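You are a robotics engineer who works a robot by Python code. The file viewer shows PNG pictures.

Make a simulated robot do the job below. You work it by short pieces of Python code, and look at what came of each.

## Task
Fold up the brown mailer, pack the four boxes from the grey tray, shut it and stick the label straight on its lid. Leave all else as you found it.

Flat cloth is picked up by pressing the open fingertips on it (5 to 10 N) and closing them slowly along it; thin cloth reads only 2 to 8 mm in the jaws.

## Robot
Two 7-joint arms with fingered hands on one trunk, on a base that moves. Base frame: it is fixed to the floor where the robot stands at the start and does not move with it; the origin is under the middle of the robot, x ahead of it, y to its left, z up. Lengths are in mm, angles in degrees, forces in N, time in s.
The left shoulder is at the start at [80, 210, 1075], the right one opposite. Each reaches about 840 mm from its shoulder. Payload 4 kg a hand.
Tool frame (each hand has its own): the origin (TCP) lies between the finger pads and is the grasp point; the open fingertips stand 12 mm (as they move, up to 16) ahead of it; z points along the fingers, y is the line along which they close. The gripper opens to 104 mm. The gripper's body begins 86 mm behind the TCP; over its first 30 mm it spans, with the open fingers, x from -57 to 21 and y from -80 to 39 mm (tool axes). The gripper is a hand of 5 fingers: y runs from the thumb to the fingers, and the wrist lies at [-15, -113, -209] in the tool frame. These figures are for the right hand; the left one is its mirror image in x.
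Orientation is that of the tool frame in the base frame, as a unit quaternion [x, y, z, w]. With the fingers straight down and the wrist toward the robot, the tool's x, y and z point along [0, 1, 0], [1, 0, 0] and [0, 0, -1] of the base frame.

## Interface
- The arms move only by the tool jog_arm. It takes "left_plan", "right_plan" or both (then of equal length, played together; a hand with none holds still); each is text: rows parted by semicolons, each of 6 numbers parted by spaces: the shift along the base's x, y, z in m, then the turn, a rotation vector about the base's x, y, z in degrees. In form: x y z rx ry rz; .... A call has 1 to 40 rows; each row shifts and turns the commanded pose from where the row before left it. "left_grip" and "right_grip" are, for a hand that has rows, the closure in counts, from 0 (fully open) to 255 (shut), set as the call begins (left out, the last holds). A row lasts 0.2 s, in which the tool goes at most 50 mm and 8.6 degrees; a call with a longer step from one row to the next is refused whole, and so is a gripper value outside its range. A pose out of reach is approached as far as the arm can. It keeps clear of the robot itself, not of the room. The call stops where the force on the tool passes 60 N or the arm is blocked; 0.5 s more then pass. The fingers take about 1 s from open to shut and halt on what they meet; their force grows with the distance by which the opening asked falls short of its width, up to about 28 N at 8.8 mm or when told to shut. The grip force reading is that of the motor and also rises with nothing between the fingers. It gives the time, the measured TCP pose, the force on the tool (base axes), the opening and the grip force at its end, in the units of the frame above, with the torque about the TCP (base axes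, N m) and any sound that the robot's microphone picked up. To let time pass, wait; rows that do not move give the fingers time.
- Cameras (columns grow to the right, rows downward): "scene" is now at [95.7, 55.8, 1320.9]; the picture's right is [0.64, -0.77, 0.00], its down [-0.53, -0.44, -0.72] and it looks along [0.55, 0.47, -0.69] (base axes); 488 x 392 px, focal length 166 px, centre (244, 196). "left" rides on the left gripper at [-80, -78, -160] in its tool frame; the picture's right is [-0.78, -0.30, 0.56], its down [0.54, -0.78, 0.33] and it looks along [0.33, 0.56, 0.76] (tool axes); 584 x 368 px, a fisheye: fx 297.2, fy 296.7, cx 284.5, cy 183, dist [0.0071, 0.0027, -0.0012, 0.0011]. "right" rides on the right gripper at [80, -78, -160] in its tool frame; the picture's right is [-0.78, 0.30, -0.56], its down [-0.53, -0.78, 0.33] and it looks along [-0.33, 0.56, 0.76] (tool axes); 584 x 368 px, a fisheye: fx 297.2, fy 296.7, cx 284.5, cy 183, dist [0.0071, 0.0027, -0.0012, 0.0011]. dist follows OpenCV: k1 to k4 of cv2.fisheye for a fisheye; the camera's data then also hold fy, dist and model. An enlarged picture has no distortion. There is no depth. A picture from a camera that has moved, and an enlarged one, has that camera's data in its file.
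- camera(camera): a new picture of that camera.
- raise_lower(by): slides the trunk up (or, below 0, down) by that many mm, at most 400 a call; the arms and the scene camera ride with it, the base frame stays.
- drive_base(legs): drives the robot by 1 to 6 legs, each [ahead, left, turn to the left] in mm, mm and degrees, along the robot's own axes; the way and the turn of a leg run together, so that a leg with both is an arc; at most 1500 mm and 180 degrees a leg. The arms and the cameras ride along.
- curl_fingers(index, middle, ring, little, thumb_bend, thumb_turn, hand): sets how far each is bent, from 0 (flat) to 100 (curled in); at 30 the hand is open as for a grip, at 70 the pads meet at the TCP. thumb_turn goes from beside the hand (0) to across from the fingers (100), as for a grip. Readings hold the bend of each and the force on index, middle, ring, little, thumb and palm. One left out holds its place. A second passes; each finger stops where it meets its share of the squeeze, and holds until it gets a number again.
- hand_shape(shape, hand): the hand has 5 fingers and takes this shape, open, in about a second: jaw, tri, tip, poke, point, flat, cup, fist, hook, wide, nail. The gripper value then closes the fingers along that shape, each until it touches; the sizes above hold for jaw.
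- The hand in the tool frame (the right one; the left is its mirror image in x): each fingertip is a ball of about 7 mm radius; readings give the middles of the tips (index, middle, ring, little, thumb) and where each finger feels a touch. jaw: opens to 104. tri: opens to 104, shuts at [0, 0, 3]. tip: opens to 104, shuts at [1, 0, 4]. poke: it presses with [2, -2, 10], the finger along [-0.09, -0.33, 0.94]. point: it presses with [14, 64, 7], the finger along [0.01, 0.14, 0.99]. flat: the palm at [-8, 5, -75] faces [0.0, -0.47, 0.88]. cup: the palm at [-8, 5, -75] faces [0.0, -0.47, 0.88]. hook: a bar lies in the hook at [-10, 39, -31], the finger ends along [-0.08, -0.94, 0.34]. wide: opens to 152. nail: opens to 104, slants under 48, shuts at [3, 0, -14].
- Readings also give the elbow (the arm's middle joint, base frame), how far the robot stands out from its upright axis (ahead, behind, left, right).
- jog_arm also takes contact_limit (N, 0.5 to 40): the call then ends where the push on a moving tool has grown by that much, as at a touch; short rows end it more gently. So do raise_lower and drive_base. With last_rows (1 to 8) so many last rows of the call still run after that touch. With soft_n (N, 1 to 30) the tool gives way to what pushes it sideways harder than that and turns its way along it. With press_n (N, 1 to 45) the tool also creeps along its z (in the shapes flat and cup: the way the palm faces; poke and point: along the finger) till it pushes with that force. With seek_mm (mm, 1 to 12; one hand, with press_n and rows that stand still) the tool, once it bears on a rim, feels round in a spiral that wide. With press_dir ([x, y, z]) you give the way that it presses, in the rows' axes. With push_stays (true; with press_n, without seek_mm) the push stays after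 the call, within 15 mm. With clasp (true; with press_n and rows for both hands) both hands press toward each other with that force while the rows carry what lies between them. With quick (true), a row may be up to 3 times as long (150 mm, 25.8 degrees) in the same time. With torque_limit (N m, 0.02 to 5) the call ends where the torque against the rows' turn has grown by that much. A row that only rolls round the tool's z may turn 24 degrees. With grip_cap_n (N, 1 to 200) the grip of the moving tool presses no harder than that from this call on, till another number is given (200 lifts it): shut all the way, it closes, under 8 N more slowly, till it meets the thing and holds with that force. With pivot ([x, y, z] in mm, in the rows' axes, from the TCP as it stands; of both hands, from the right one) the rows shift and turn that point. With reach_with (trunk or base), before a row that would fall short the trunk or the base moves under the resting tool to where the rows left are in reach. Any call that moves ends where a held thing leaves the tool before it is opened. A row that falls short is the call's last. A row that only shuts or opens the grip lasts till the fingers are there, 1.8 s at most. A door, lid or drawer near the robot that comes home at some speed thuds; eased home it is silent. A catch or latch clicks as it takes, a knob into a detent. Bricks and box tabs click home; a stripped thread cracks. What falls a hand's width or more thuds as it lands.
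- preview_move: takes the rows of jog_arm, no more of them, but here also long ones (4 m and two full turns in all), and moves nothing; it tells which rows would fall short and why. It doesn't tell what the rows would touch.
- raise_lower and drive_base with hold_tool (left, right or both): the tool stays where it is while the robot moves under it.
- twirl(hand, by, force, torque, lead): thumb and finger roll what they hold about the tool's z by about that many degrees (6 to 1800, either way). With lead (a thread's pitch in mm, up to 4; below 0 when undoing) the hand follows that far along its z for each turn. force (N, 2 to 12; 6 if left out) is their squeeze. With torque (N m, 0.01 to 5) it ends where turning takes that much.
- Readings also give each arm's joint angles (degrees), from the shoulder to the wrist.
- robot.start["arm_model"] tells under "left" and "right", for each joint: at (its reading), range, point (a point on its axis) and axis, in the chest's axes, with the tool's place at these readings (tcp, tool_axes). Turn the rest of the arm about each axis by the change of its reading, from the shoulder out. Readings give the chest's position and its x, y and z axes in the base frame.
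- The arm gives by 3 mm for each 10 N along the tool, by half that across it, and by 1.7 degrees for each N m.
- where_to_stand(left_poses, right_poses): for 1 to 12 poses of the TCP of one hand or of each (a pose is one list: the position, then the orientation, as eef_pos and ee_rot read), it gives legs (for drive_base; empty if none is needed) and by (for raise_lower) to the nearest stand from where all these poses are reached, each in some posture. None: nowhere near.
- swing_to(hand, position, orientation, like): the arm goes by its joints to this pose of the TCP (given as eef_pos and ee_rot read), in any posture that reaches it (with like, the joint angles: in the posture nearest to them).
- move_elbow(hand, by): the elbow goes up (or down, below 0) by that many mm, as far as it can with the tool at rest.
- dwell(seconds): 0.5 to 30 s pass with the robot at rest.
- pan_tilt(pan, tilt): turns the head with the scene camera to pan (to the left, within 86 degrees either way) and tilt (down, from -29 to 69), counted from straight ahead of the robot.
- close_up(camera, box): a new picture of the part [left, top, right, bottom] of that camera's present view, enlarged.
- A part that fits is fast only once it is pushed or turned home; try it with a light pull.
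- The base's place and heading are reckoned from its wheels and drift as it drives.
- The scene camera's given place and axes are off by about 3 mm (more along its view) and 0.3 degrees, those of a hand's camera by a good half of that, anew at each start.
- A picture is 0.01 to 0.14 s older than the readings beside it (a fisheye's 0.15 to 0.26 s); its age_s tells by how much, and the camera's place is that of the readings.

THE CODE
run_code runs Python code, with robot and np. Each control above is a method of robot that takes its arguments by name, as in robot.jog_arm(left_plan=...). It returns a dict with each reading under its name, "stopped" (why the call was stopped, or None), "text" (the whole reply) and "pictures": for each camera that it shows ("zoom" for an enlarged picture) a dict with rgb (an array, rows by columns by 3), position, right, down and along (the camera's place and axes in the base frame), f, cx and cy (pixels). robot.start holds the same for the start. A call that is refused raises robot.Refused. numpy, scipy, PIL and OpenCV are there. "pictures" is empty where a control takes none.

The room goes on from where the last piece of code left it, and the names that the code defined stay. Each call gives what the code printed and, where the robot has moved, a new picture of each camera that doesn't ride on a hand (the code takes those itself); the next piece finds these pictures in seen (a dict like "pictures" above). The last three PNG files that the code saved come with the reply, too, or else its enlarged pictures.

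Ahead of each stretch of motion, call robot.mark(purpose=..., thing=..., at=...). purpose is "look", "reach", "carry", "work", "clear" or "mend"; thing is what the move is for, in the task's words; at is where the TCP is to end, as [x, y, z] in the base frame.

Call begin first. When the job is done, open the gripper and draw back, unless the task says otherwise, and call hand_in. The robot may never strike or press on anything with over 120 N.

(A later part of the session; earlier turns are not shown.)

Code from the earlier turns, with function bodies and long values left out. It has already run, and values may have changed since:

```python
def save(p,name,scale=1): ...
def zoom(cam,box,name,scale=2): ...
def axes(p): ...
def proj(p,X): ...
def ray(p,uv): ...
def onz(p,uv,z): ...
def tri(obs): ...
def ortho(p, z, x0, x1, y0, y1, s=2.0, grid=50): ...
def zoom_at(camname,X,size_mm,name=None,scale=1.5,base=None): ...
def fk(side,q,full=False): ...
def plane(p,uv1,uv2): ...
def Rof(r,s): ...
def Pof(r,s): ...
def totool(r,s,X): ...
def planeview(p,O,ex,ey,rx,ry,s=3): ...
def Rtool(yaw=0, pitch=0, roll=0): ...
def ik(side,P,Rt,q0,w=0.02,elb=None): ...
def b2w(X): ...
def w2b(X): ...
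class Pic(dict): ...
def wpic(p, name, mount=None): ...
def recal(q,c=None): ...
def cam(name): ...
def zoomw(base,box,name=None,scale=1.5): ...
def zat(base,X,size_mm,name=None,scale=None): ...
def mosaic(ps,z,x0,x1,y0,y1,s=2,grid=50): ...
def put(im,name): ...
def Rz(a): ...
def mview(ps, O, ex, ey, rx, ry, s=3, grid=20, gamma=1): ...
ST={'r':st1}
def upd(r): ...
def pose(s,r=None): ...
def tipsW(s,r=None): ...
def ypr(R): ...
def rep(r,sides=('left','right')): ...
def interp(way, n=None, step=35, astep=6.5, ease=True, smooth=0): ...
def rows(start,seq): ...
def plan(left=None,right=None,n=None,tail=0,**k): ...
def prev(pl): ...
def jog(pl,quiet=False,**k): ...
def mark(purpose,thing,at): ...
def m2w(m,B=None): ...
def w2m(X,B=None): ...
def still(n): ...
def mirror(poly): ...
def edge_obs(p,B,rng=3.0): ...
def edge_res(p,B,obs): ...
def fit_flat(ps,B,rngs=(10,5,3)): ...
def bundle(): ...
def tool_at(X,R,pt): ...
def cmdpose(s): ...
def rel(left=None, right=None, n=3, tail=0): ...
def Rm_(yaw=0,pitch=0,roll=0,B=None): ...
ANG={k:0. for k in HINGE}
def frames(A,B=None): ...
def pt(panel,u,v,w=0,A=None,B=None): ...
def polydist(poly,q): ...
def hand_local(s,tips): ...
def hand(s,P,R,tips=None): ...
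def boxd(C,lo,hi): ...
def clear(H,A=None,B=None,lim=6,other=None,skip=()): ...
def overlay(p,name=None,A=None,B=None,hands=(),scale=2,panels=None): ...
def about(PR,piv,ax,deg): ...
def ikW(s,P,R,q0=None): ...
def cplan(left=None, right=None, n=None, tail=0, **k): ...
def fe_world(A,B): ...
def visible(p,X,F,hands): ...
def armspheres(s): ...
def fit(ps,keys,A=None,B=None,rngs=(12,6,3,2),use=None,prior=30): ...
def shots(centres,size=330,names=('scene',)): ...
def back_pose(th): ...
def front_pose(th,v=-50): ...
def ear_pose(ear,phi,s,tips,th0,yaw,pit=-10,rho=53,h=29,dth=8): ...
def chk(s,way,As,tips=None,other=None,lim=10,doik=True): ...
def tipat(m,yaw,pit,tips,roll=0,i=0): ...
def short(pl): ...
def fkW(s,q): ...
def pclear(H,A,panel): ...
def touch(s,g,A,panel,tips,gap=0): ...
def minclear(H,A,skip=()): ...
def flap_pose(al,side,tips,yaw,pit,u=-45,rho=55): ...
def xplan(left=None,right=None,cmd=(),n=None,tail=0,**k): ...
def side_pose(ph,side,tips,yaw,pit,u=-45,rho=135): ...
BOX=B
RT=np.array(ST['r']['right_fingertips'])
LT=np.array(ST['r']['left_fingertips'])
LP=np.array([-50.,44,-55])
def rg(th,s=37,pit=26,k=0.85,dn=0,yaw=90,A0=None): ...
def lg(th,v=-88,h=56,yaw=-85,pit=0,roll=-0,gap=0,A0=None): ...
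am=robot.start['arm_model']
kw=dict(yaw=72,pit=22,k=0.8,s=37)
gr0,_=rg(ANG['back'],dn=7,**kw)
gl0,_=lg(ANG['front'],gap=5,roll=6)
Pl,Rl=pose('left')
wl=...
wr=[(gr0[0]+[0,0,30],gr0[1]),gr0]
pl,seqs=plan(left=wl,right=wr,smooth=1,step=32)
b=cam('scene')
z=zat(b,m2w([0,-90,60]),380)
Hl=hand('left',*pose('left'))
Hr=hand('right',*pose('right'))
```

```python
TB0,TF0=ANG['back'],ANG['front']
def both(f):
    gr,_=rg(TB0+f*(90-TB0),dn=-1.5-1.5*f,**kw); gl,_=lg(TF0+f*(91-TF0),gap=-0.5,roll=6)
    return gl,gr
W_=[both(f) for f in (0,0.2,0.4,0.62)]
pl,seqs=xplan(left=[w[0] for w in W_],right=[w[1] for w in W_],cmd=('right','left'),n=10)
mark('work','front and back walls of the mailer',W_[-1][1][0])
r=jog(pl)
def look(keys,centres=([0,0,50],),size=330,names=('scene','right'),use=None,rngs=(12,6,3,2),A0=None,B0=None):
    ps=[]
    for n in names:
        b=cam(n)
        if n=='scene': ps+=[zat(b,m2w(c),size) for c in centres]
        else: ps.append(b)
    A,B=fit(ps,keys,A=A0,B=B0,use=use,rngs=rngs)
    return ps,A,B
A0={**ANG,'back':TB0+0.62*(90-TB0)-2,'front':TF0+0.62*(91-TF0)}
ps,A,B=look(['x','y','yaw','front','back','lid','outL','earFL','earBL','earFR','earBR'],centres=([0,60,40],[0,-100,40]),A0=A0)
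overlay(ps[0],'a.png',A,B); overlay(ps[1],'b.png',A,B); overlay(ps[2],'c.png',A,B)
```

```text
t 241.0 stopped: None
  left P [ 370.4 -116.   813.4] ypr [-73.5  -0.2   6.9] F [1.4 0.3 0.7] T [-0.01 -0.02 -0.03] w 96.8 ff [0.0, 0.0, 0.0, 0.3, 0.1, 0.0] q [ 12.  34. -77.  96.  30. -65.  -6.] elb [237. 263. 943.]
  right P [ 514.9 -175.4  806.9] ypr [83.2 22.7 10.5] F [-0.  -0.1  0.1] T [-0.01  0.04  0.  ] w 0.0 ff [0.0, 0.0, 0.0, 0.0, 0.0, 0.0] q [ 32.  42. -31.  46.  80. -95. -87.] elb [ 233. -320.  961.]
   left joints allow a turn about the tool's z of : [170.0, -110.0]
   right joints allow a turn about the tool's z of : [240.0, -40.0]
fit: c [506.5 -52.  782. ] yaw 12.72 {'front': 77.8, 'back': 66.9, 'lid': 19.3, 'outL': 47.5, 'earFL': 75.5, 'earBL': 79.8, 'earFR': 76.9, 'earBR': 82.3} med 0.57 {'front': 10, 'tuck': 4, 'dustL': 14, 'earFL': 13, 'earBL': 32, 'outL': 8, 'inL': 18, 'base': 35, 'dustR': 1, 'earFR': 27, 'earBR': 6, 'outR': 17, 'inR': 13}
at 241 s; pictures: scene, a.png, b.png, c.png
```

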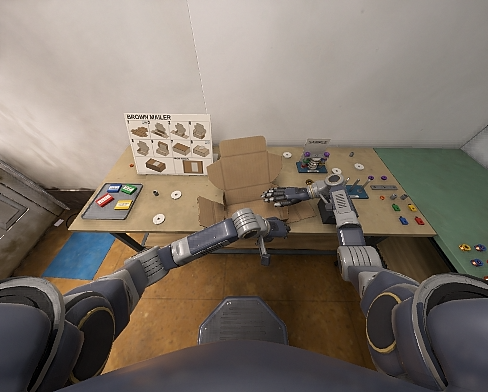

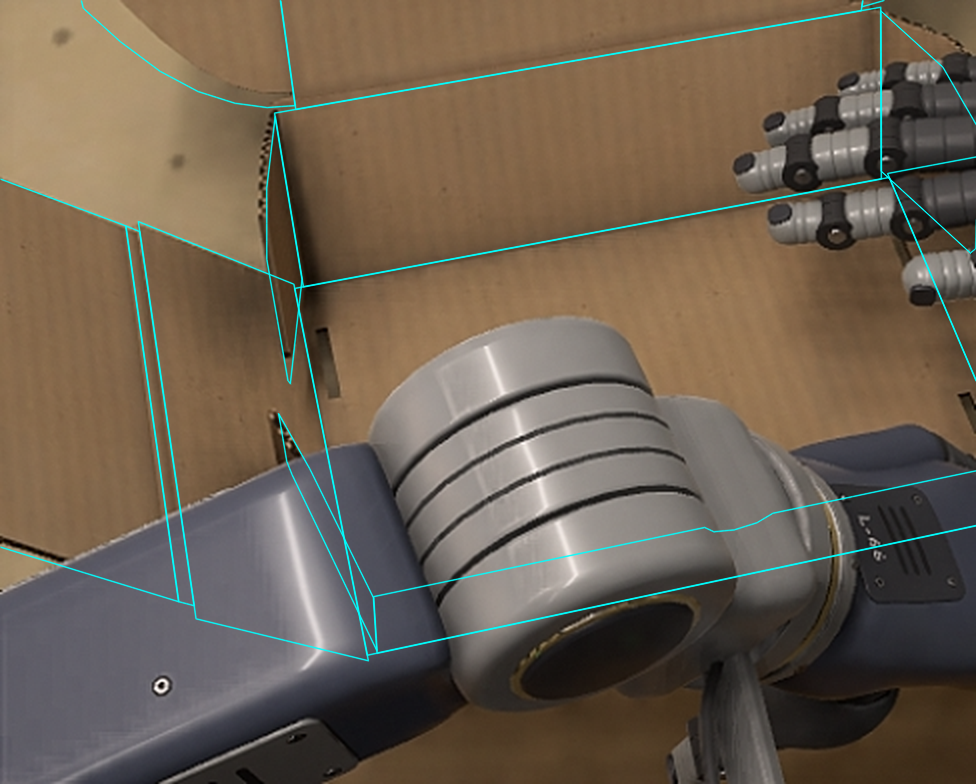

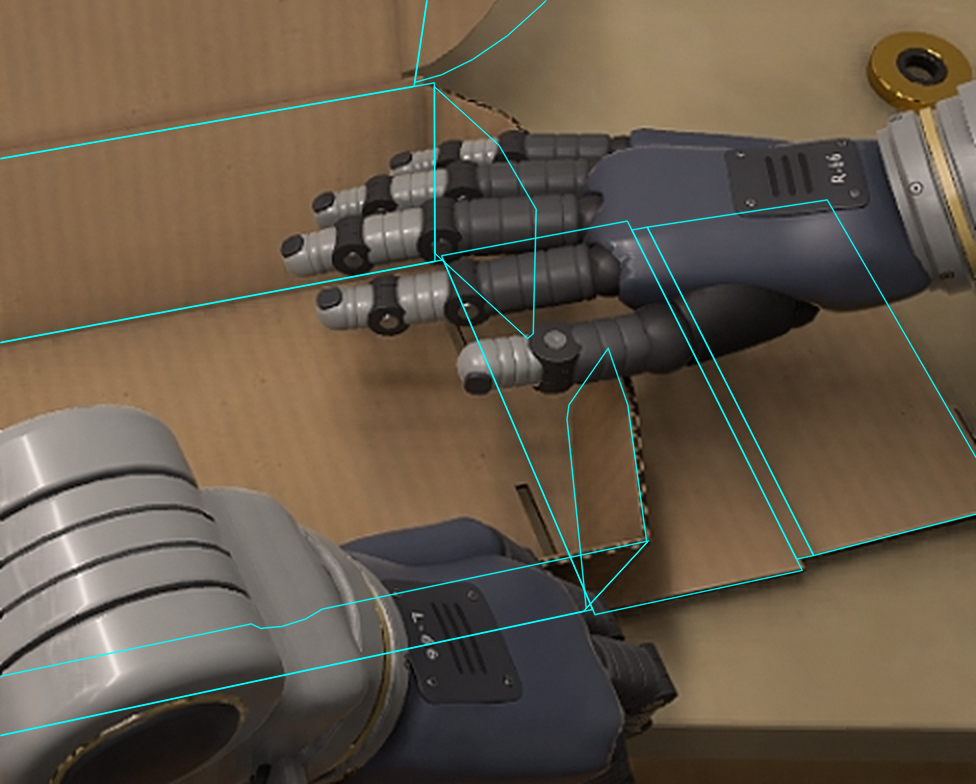

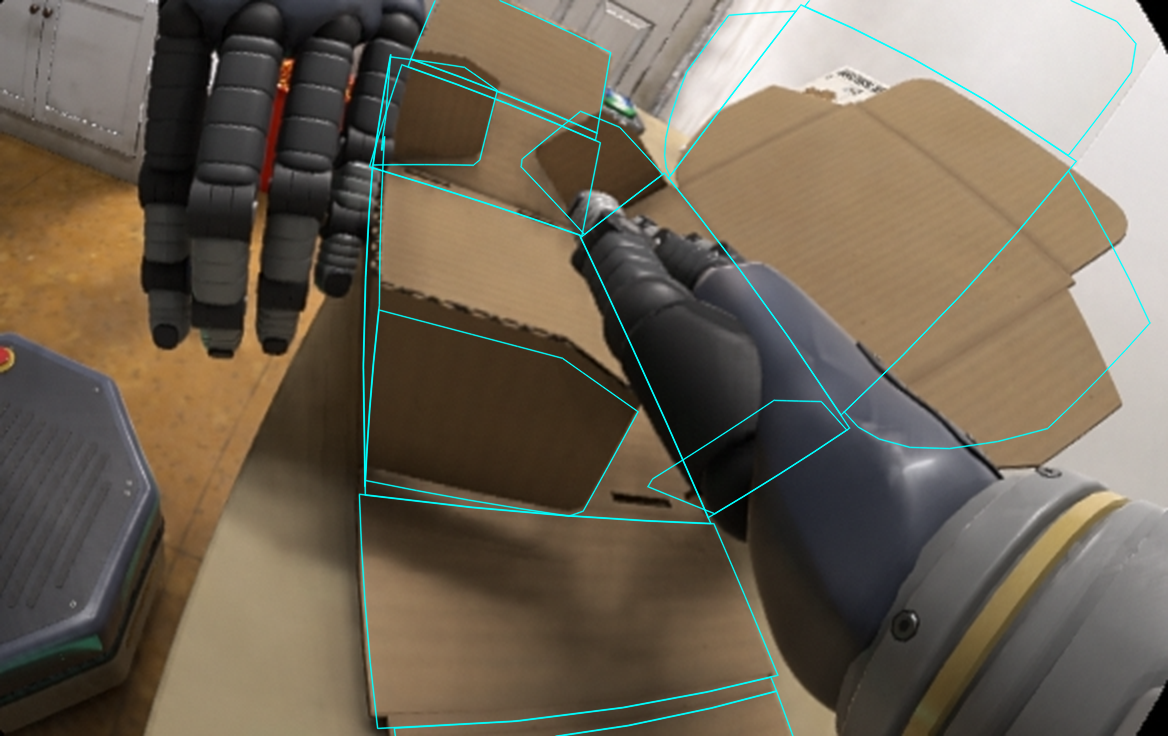

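```python
A0={**A,'back':58,'lid':-3,'front':71,'tilt':-3,'earBR':77,'outL':50}; B0={'c':B['c']+[0,0,2],'yaw':B['yaw']}
ps=[zat(cam('scene'),m2w(c),330) for c in ([0,60,40],[0,-100,40],[200,0,180])]+[cam('right'),cam('left')]
A,B=fit(ps,['x','y','z','tilt','yaw','front','back','lid','outL','earFL','earBL','earFR','earBR','outR'],A=A0,B=B0,rngs=(12,8,5,3,2))
overlay(ps[1],'a.png',A,B); overlay(ps[3],'b.png',A,B); overlay(ps[4],'c.png',A,B)
print(clear(hand('left',*pose('left')),A,B,lim=15),'|',clear(hand('right',*pose('right')),A,B,lim=15))
```

```text
fit: c [504.9 -51.6 786.3] yaw 12.46 {'tilt': -2.1, 'front': 76.1, 'back': 59.5, 'lid': -1.8, 'outL': 46.5, 'earFL': 75.5, 'earBL': 80.2, 'earFR': 76.3, 'earBR': 74.6, 'outR': 0.2} med 0.48 {'front': 12, 'tuck': 68, 'dustL': 35, 'earFL': 18, 'earBL': 43, 'outL': 8, 'inL': 16, 'base': 41, 'dustR': 31, 'earFR': 33, 'earBR': 16, 'outR': 20, 'inR': 28}
front:little 3; | earFR:thumb 7; earBR:little -5;
at 243 s; pictures: a.png, b.png, c.png
```

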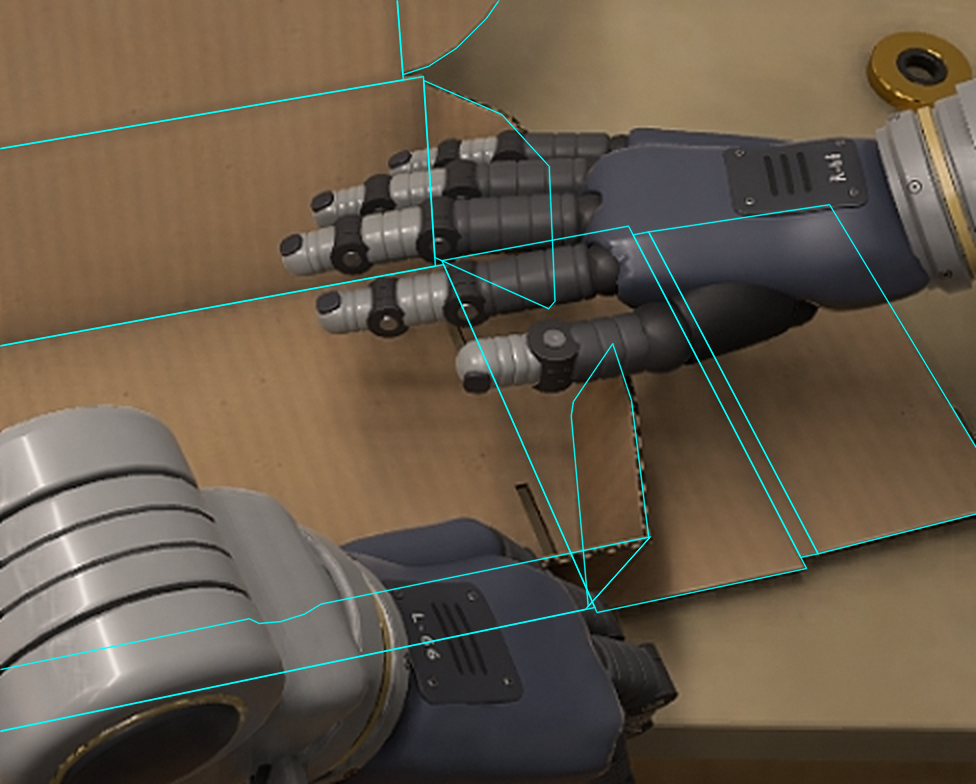

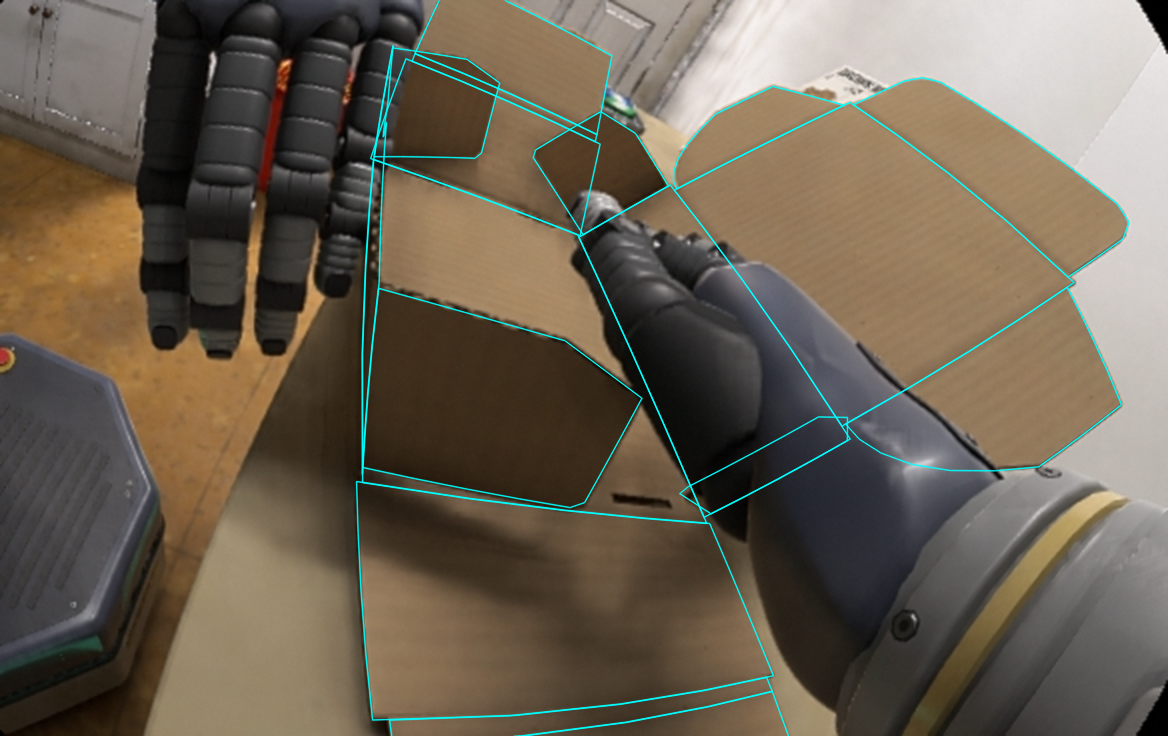

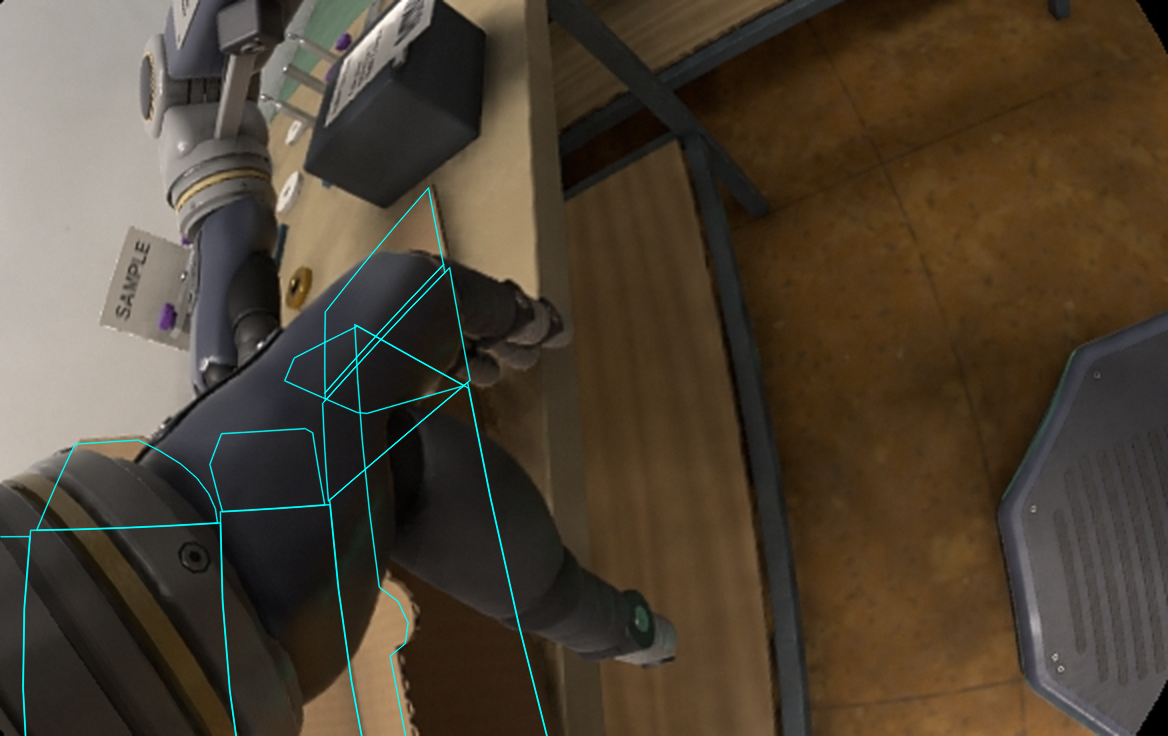

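```python
Hr=hand('right',*pose('right')); N,C,Rr=Hr
R_,t_=frames(A,B)['earBR']; q=(C-t_)@R_
for nm in ('little','ring'):
    for i,n in enumerate(N):
        if n.startswith(nm) and abs(q[i,2])<14: print(n,'h %.1f s %.1f off %.1f r %.1f'%(q[i,0]-76,-q[i,1]-114.7,q[i,2],Rr[i]))
print(np.round(ST['r']['right_fingertips'],1).tolist()); print({k:v for k,v in ST['r'].items() if k.startswith('right') and k not in('right_fingertips',)})
X=pt('earBR',140,-170,0,A,B)
z=zat(cam('scene'),X,150); overlay(z,'a.png',False,scale=2)
z=zat(cam('right'),pt('earBR',110,-160,0,A,B),150); overlay(z,'b.png',A,B,scale=2)
z=zat(cam('left'),pt('earBR',146,-150,0,A,B),150); overlay(z,'c.png',A,B,scale=2)
```

```text
little h 53.7 s 86.0 off -10.2 r 9.3
little h 54.1 s 81.8 off -5.6 r 9.1
little h 54.5 s 77.6 off -1.0 r 8.9
little h 55.0 s 73.4 off 3.6 r 8.7
little h 55.4 s 69.1 off 8.2 r 8.5
little h 55.8 s 64.9 off 12.8 r 8.3
ring h 52.5 s 99.9 off 2.3 r 9.5
ring h 52.5 s 96.2 off 7.1 r 9.3
ring h 52.5 s 92.5 off 11.9 r 9.2
[[11.0, 94.2, -21.8], [-11.3, 106.1, -18.3], [-31.9, 98.0, -24.2], [-55.3, 75.7, -35.6], [39.9, 56.2, -46.8]]
{'right_eef_pos': [591.9, 319.7, 806.9], 'right_ee_rot': [-0.14, 0.966, 0.179, -0.12], 'right_contact_force': [0.0, -0.1, 0.1], 'right_torque': [-0.03, 0.03, 0.0], 'right_grip_width': 0.0, 'right_grip_force': 0.0, 'right_shape': 'flat', 'right_bend': [0.0, 0.0, 0.0, 0.0, 71.0, 0.0], 'right_finger forces': [0.0, 0.0, 0.0, 0.0, 0.0, 0.0], 'right_joint angles': [31.9, 42.3, -30.8, 46.1, 79.7, -95.3, -87.4], 'right_elbow': [399.3, 68.2, 960.9], "right joints allow a turn about the tool's z of": [240.0, -40.0]}
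at 246 s; pictures: a.png, b.png, c.png
```

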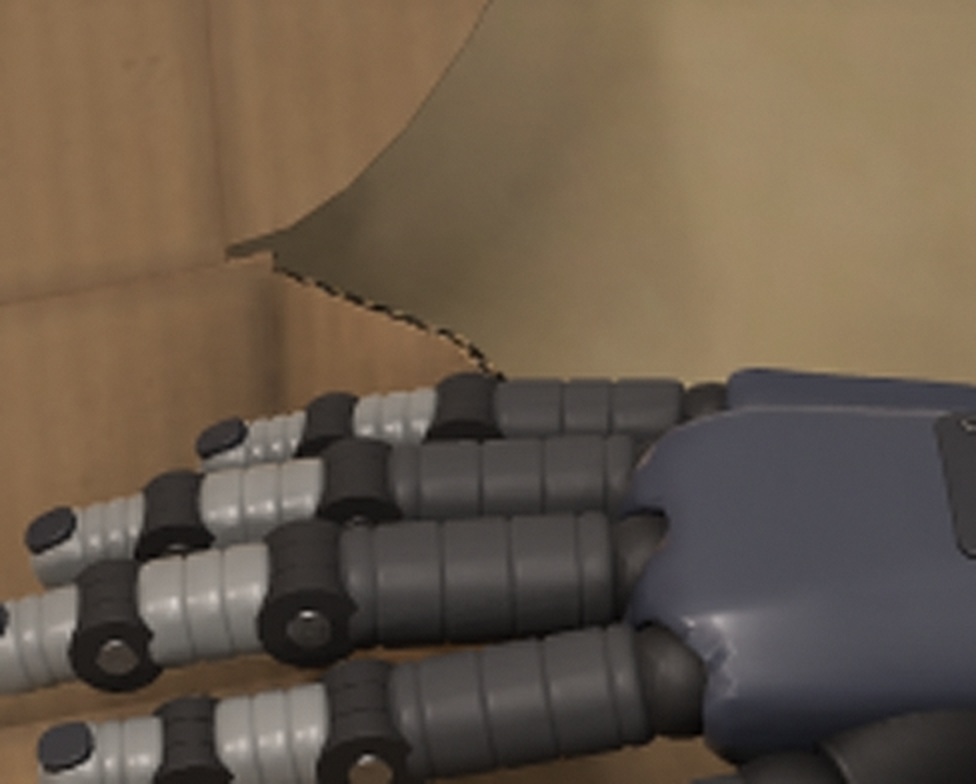

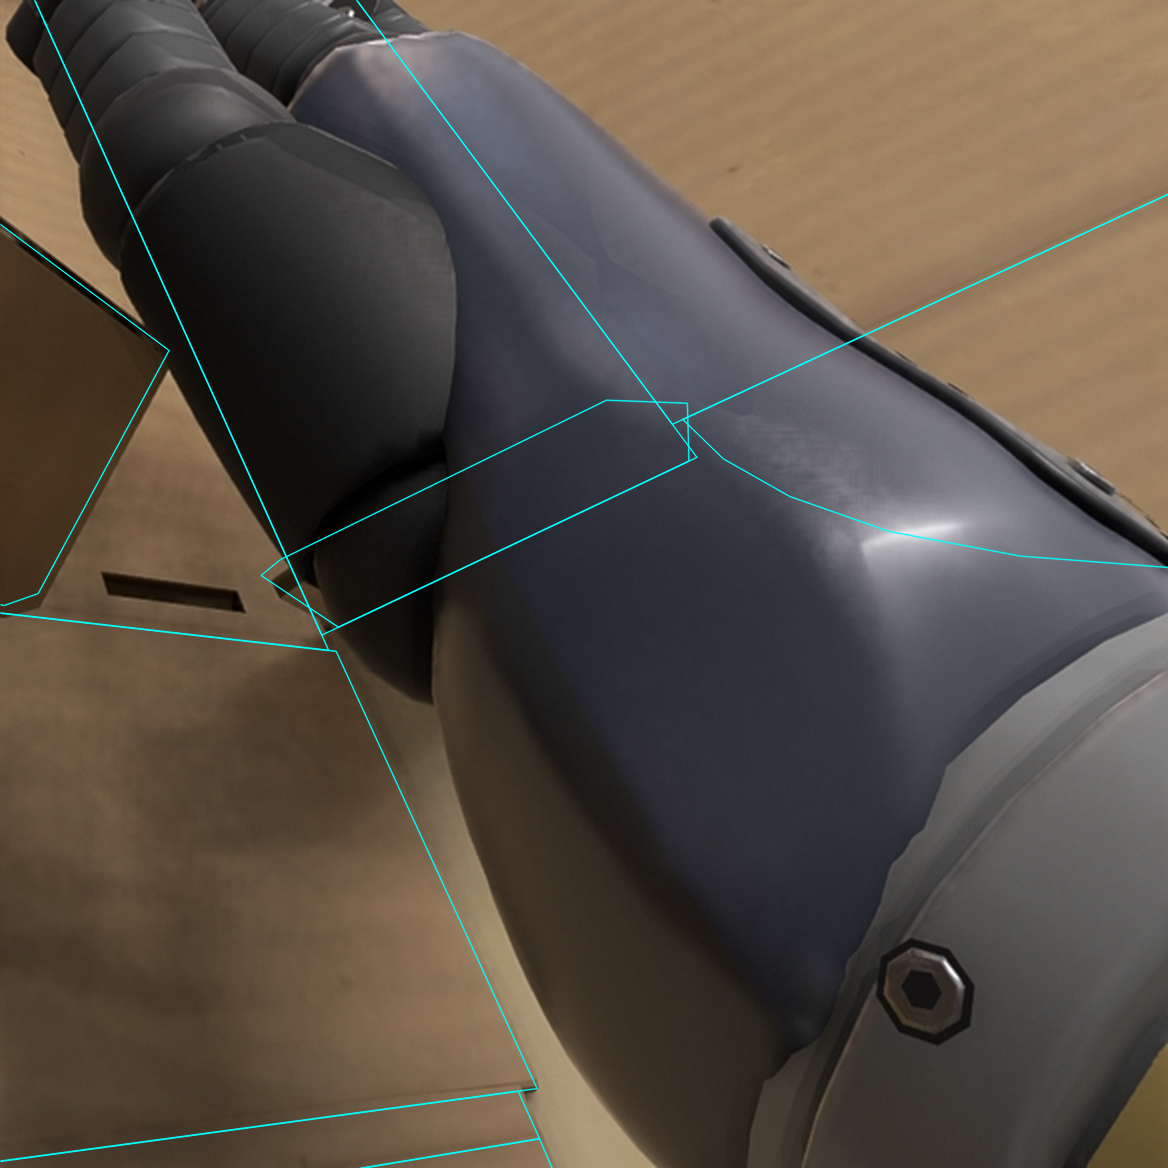

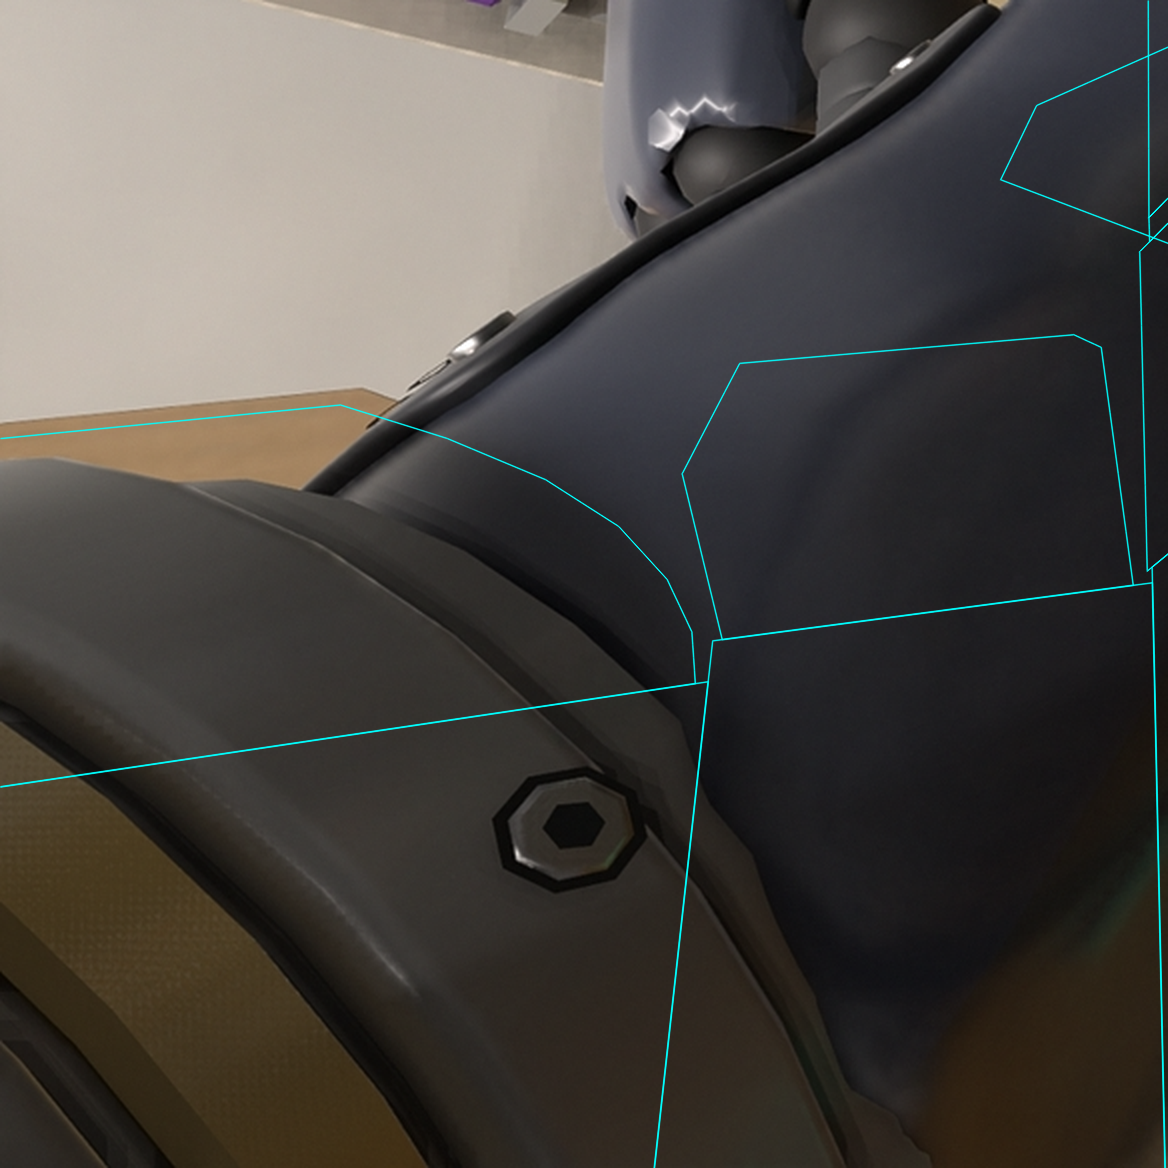

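```python
BOX={'c':np.array([B['c'][0],B['c'][1],782.]),'yaw':B['yaw']}; ANG.update({k:v for k,v in A.items() if k!='tilt'}); ANG['back']=59
kw=dict(yaw=72,pit=22,k=0.75,s=30)
def rg2(th,dn=0,r0=0):
    g,A_=rg(th,dn=dn,**kw)
    X=g[0]+g[1]@LP
    return tool_at(X,Rm_(kw['yaw'],kw['pit'],r0+(90-th)*(24-r0)/31),LP)
g0=rg2(59,dn=1,r0=9)
P,R=pose('right')
way=[(P+[0,0,21],R),(g0[0]+[-8,0,24],g0[1]),g0]
pl,seqs=plan(right=way,smooth=1,step=14)
for g in seqs['right']: print(np.round(w2m(g[0]+g[1]@LP)),clear(hand('right',*g,RT),A,B,lim=8))
print(short(pl))
```

```text
[  47. -125.   86.] earBR:little -4;
[  47. -125.   96.] earBR:little 4;
[  49. -125.  104.] 
[  60. -124.  108.] 
[  75. -121.  109.] 
[  86. -121.  107.] 
[  90. -122.   99.] 
[  92. -123.   88.] earBR:little 4;
[  92. -123.   83.] lid:little_tip 8; earBR:little -0;
every row is in reach
at 248 s; pictures: scene
```

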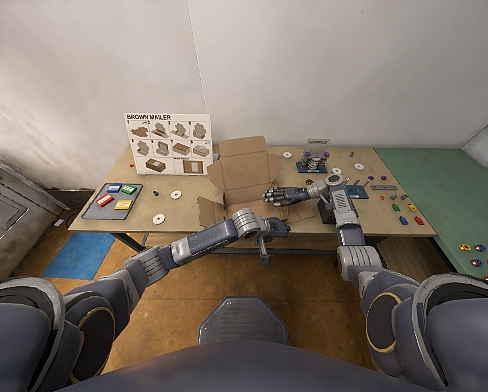

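```python
mark('mend','back right ear of the mailer',g0[0])
r=jog(pl)
def dirb(m): 
    d=w2b(Rz(BOX['yaw'])@np.array(m,float))-w2b(np.zeros(3)); return [float(x) for x in d/np.linalg.norm(d)]
print(dirb([-0.35,0,-1]))
mark('work','back wall of the mailer',g0[0])
r=jog({'right_plan':still(4)},press_n=7,press_dir=dirb([-0.35,0,-1]),push_stays=True)
P,R=pose('right'); print('LP m',np.round(w2m(P+R@LP),1))
ps=[zat(cam('scene'),m2w(c),330) for c in ([0,60,40],[0,-100,40],[200,0,180])]+[cam('right')]
A,B=fit(ps,['x','y','yaw','front','back','lid','outL','earFL','earBL','earFR','earBR'],A={**ANG,'back':63},rngs=(16,10,5,3,2))
overlay(ps[1],'a.png',A,B); overlay(ps[3],'b.png',A,B)
print(clear(hand('left',*pose('left')),A,B,lim=15),'|',clear(hand('right',*pose('right')),A,B,lim=15))
```

```text
t 250.7 stopped: None
  right P [ 547.2 -165.2  821.9] ypr [84.4 21.9 24.3] F [-0.1 -0.  -0.6] T [ 0.01  0.02 -0.01] w 0.0 ff [0.1, 0.0, 0.1, 0.1, 0.1, 0.1] q [ 18.  62. -29.  10.  83. -99. -90.] elb [ 322. -298. 1040.]
   right joints allow a turn about the tool's z of : [190.0, 0.0]
[-0.2608176742229708, -0.20274502196344474, -0.9438583563660187]
t 251.9 stopped: None
  right P [ 544.7 -165.7  812. ] ypr [84.7 22.  24.1] F [1.8 0.1 3.1] T [ 0.   -0.22 -0.03] w 0.0 ff [0.0, 0.0, 0.1, 2.8, 0.0, 0.0] q [ 18.  62. -29.   8.  83. -98. -92.] elb [ 318. -295. 1036.]
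   left_mean force : [-0.13, -0.03, -0.27]
   right_mean force : [-0.11, 0.16, 0.45]
   right_still pressing with : 7
   right_touch : [None, None, None, [-51.8, 45.4, -57.8], None]
   right joints allow a turn about the tool's z of : [190.0, 0.0]
LP m [  90.  -123.2   71.2]
fit: c [505.7 -51.8 782. ] yaw 12.58 {'front': 76.0, 'back': 59.8, 'lid': -4.2, 'outL': 47.2, 'earFL': 77.5, 'earBL': 80.0, 'earFR': 77.2, 'earBR': 71.4} med 0.60 {'front': 29, 'tuck': 52, 'dustL': 40, 'earFL': 22, 'earBL': 46, 'outL': 8, 'inL': 30, 'base': 67, 'dustR': 35, 'earFR': 42, 'earBR': 18, 'outR': 20, 'inR': 16}
front:little -0; | back:little_tip 2; lid:little_tip 3; dustR:little 9; earBR:little -9;
at 252 s; pictures: scene, a.png, b.png
```

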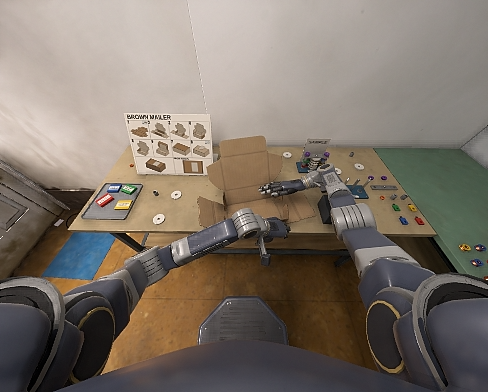

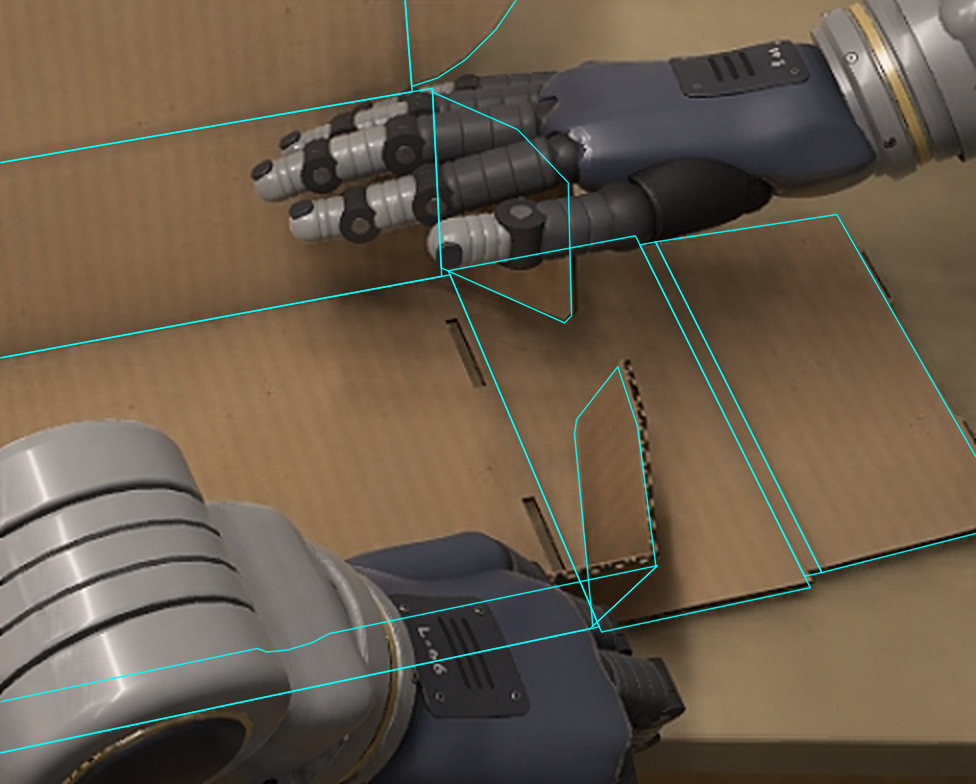

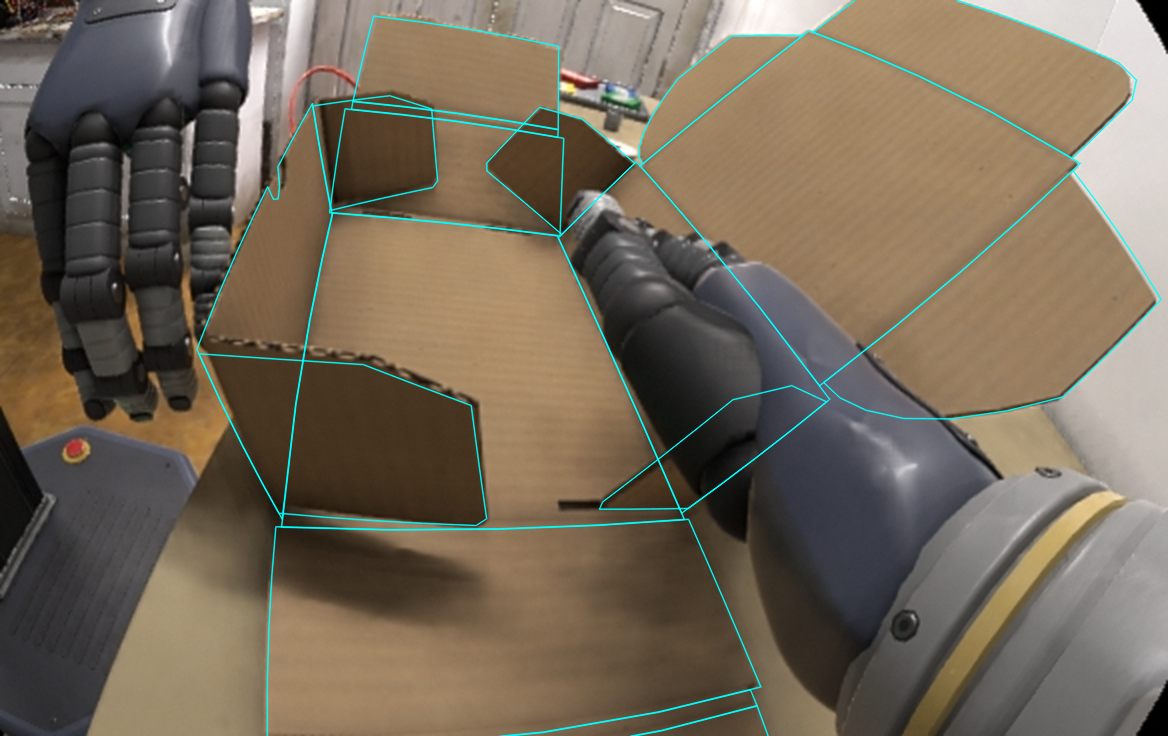

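```python
r=ST['r']; print(np.round(r['right_fingertips'],1).tolist(), r['right_bend'])
P,R=pose('right'); X=P+R@np.array(r['right_touch'][3])
A1,B1=fit(ps,['x','y','z','tilt','yaw','front','back','lid','outL','earFL','earBL','earFR','earBR'],A={**A,'tilt':-1},B=B,rngs=(6,4,3,2))
R_,t_=frames(A1,B1)['earBR']; q=(X-t_)@R_; print('touch in ear frame h %.1f s %.1f off %.1f'%(q[0]-76,-q[1]-114.7,q[2]),np.round(w2m(X),1))
print(np.round(cmdpose('right')[0],1),np.round(P,1))
z=zat(cam('left'),X,160); overlay(z,'a.png',A1,B1,scale=2)
z=zat(cam('scene'),X,160); overlay(z,'b.png',A1,B1,scale=2)
```

```text
[[11.4, 93.4, -20.8], [-11.3, 106.1, -18.3], [-31.9, 98.0, -24.2], [-54.7, 75.7, -37.2], [39.9, 56.2, -46.8]] [1.0, 0.0, 0.0, 0.0, 71.0, 0.0]
fit: c [505.4 -51.9 784.8] yaw 12.66 {'tilt': -2.0, 'front': 75.7, 'back': 60.5, 'lid': -2.1, 'outL': 46.5, 'earFL': 76.6, 'earBL': 80.1, 'earFR': 76.2, 'earBR': 71.3} med 0.39 {'front': 32, 'tuck': 52, 'dustL': 41, 'earFL': 22, 'earBL': 46, 'outL': 8, 'inL': 28, 'base': 69, 'dustR': 33, 'earFR': 43, 'earBR': 19, 'outR': 20, 'inR': 16}
touch in ear frame h 72.8 s 27.3 off -0.4 [  92.9 -123.8   73.3]
[ 538.8 -163.6  805.4] [ 544.7 -165.7  812. ]
at 255 s; pictures: scene, a.png, b.png
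```

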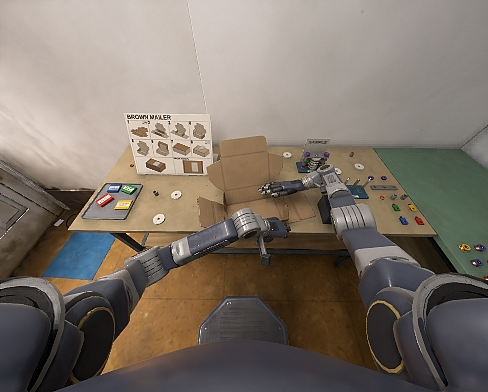

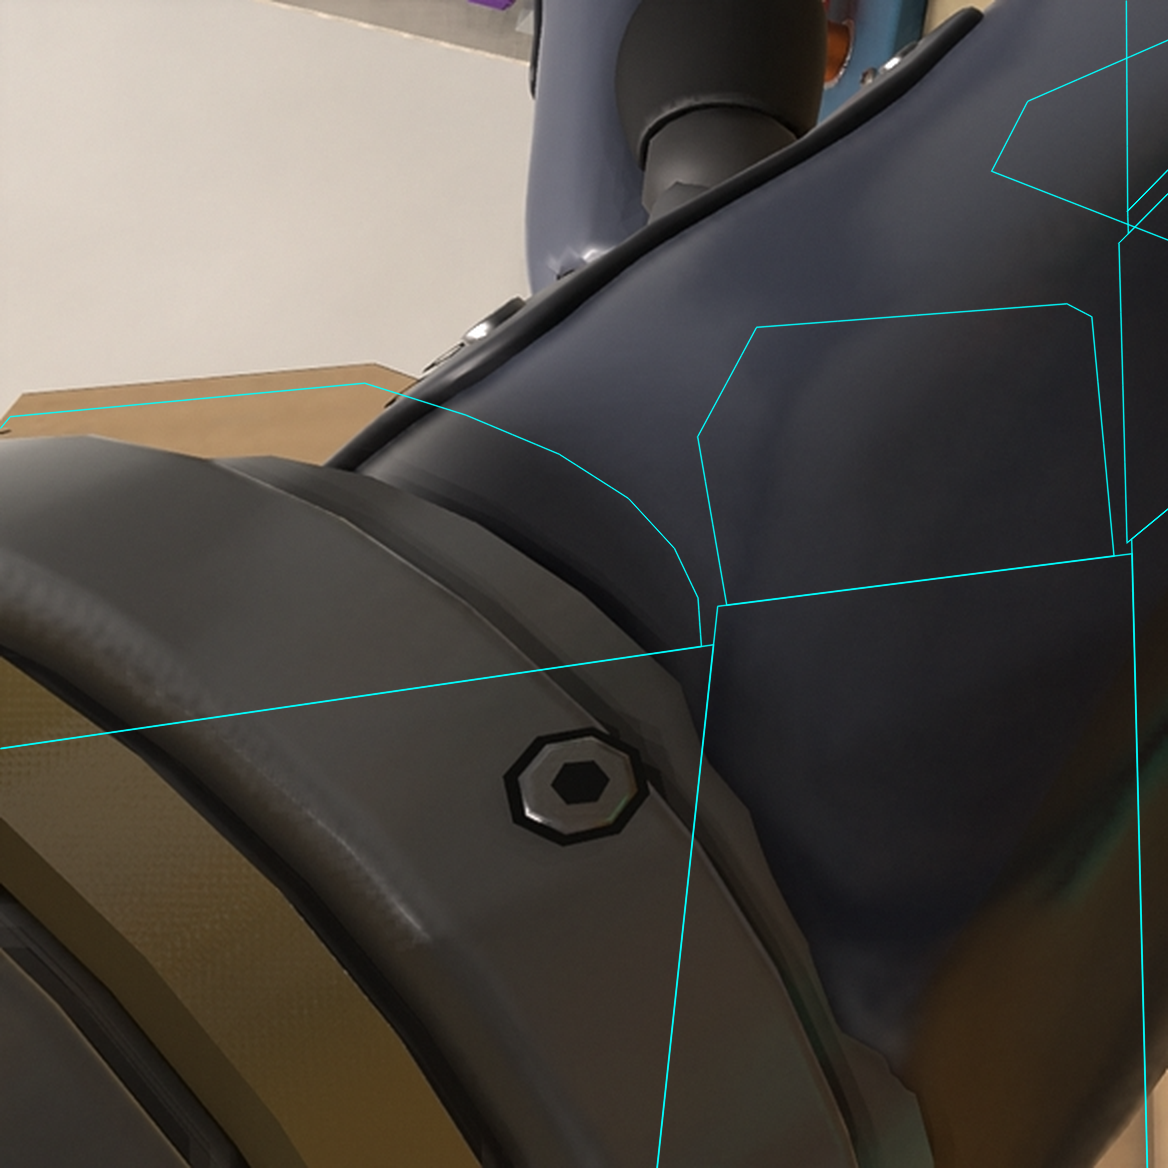

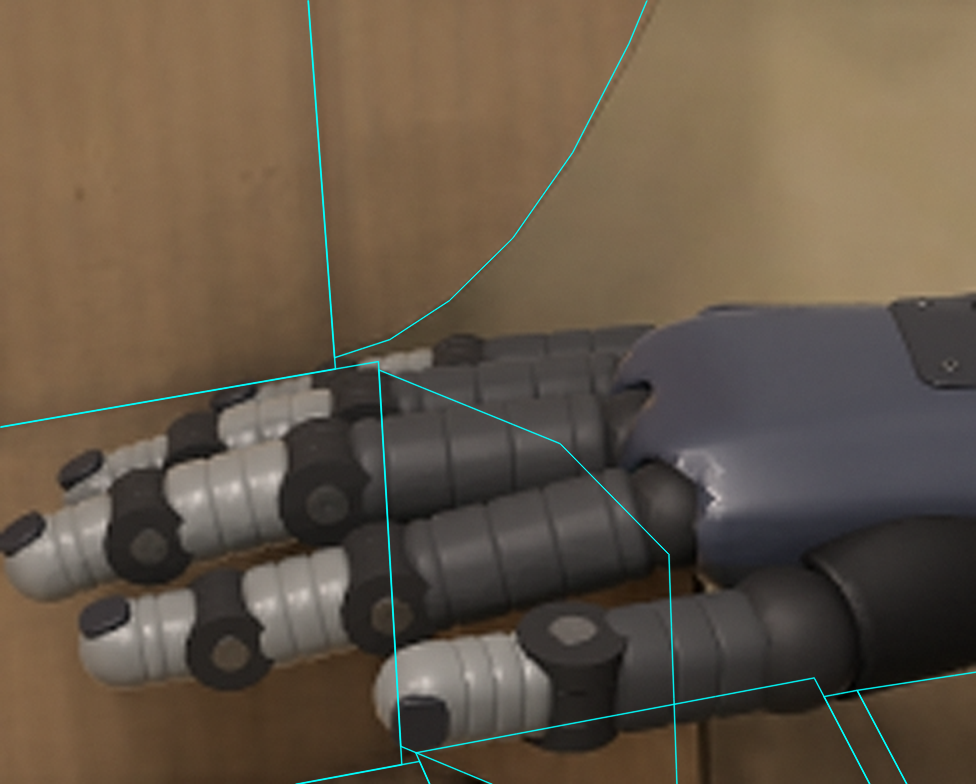

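```python
BOX={'c':np.array([B1['c'][0],B1['c'][1],782.]),'yaw':B1['yaw']}; ANG.update({k:v for k,v in A1.items() if k!='tilt'}); ANG['back']=58.5
LC=np.array([-51.8,45.4,-57.8]); P,R=pose('right'); X0=P+R@LC
piv=m2w([76,0,-0.8]); ax=Rz(BOX['yaw'])@[0,-1,0]
way=[]
for f in np.linspace(0,1,7)[1:]:
    X=about((X0,np.eye(3)),piv,ax,f*32)[0]
    way.append(tool_at(X,Rm_(72,22,24-10*f),LC))
print([np.round(w2m(g[0]+g[1]@LC)).tolist() for g in way])
pl,seqs=plan(right=way,n=11)
pl={'right_plan':still(2)+'; '+pl['right_plan']+'; '+still(3)}
print(clear(hand('right',*way[-1]),{**ANG,'back':90},lim=12,other=hand('left',*pose('left'))))
mark('work','back wall of the mailer',way[-1][0])
r=jog(pl,press_n=8,press_dir=dirb([-0.2,0,-1]),push_stays=True)
P,R=pose('right'); print('LC m',np.round(w2m(P+R@LC),1))
ps=[zat(cam('scene'),m2w(c),330) for c in ([0,60,40],[0,-100,40],[100,0,220])]+[cam('right')]
A,B=fit(ps,['x','y','yaw','front','back','lid','outL','earFL','earBL','earFR','earBR'],A={**ANG,'back':87},rngs=(16,10,5,3,2))
overlay(ps[1],'a.png',A,B); overlay(ps[3],'b.png',A,B); overlay(ps[0],'c.png',A,B)
print(clear(hand('left',*pose('left')),A,B,lim=15),'|',clear(hand('right',*pose('right')),A,B,lim=15))
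```

```text
[[85.0, -124.0, 74.0], [78.0, -124.0, 75.0], [71.0, -124.0, 75.0], [64.0, -124.0, 74.0], [57.0, -124.0, 73.0], [50.0, -124.0, 71.0]]
back:little_tip 6; lid:little_tip 10; earFR:thumb 4; earBR:little -9;
t 258.5 stopped: None
  right P [ 506.6 -177.3  772.9] ypr [84.2 22.  14.6] F [ 2.2 -1.6  2.8] T [0.05 0.17 0.05] w 0.0 ff [0.1, 0.0, 0.0, 0.1, 3.8, 0.4] q [ 29.  44. -30.  36.  78. -95. -92.] elb [ 246. -314.  966.]
   left_mean force : [-0.97, 0.07, 0.25]
   left_touch : [None, None, None, [46.9, 60.4, -17.1], None]
   right_mean force : [1.61, 0.08, 2.6]
   right_still pressing with : 8
   right_touch : [None, None, None, None, [29.8, 9.0, -63.5]]
   right joints allow a turn about the tool's z of : [230.0, -20.0]
LC m [  44.6 -124.8   46.2]
fit: c [512.3 -44.  782. ] yaw 10.63 {'front': 72.9, 'back': 88.0, 'lid': -20.7, 'outL': 47.8, 'earFL': 130.5, 'earBL': 102.3, 'earFR': 73.9, 'earBR': 70.4} med 0.66 {'front': 4, 'tuck': 18, 'dustL': 12, 'earFL': 17, 'earBL': 24, 'outL': 8, 'inL': 15, 'base': 25, 'dustR': 30, 'earFR': 14, 'earBR': 6, 'outR': 1, 'inR': 1}
front:little 3; earFR:little_tip 14; | earFR:thumb -10; earBR:little -9; dispenser:wrist 1;
at 259 s; pictures: scene, a.png, b.png, c.png
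```

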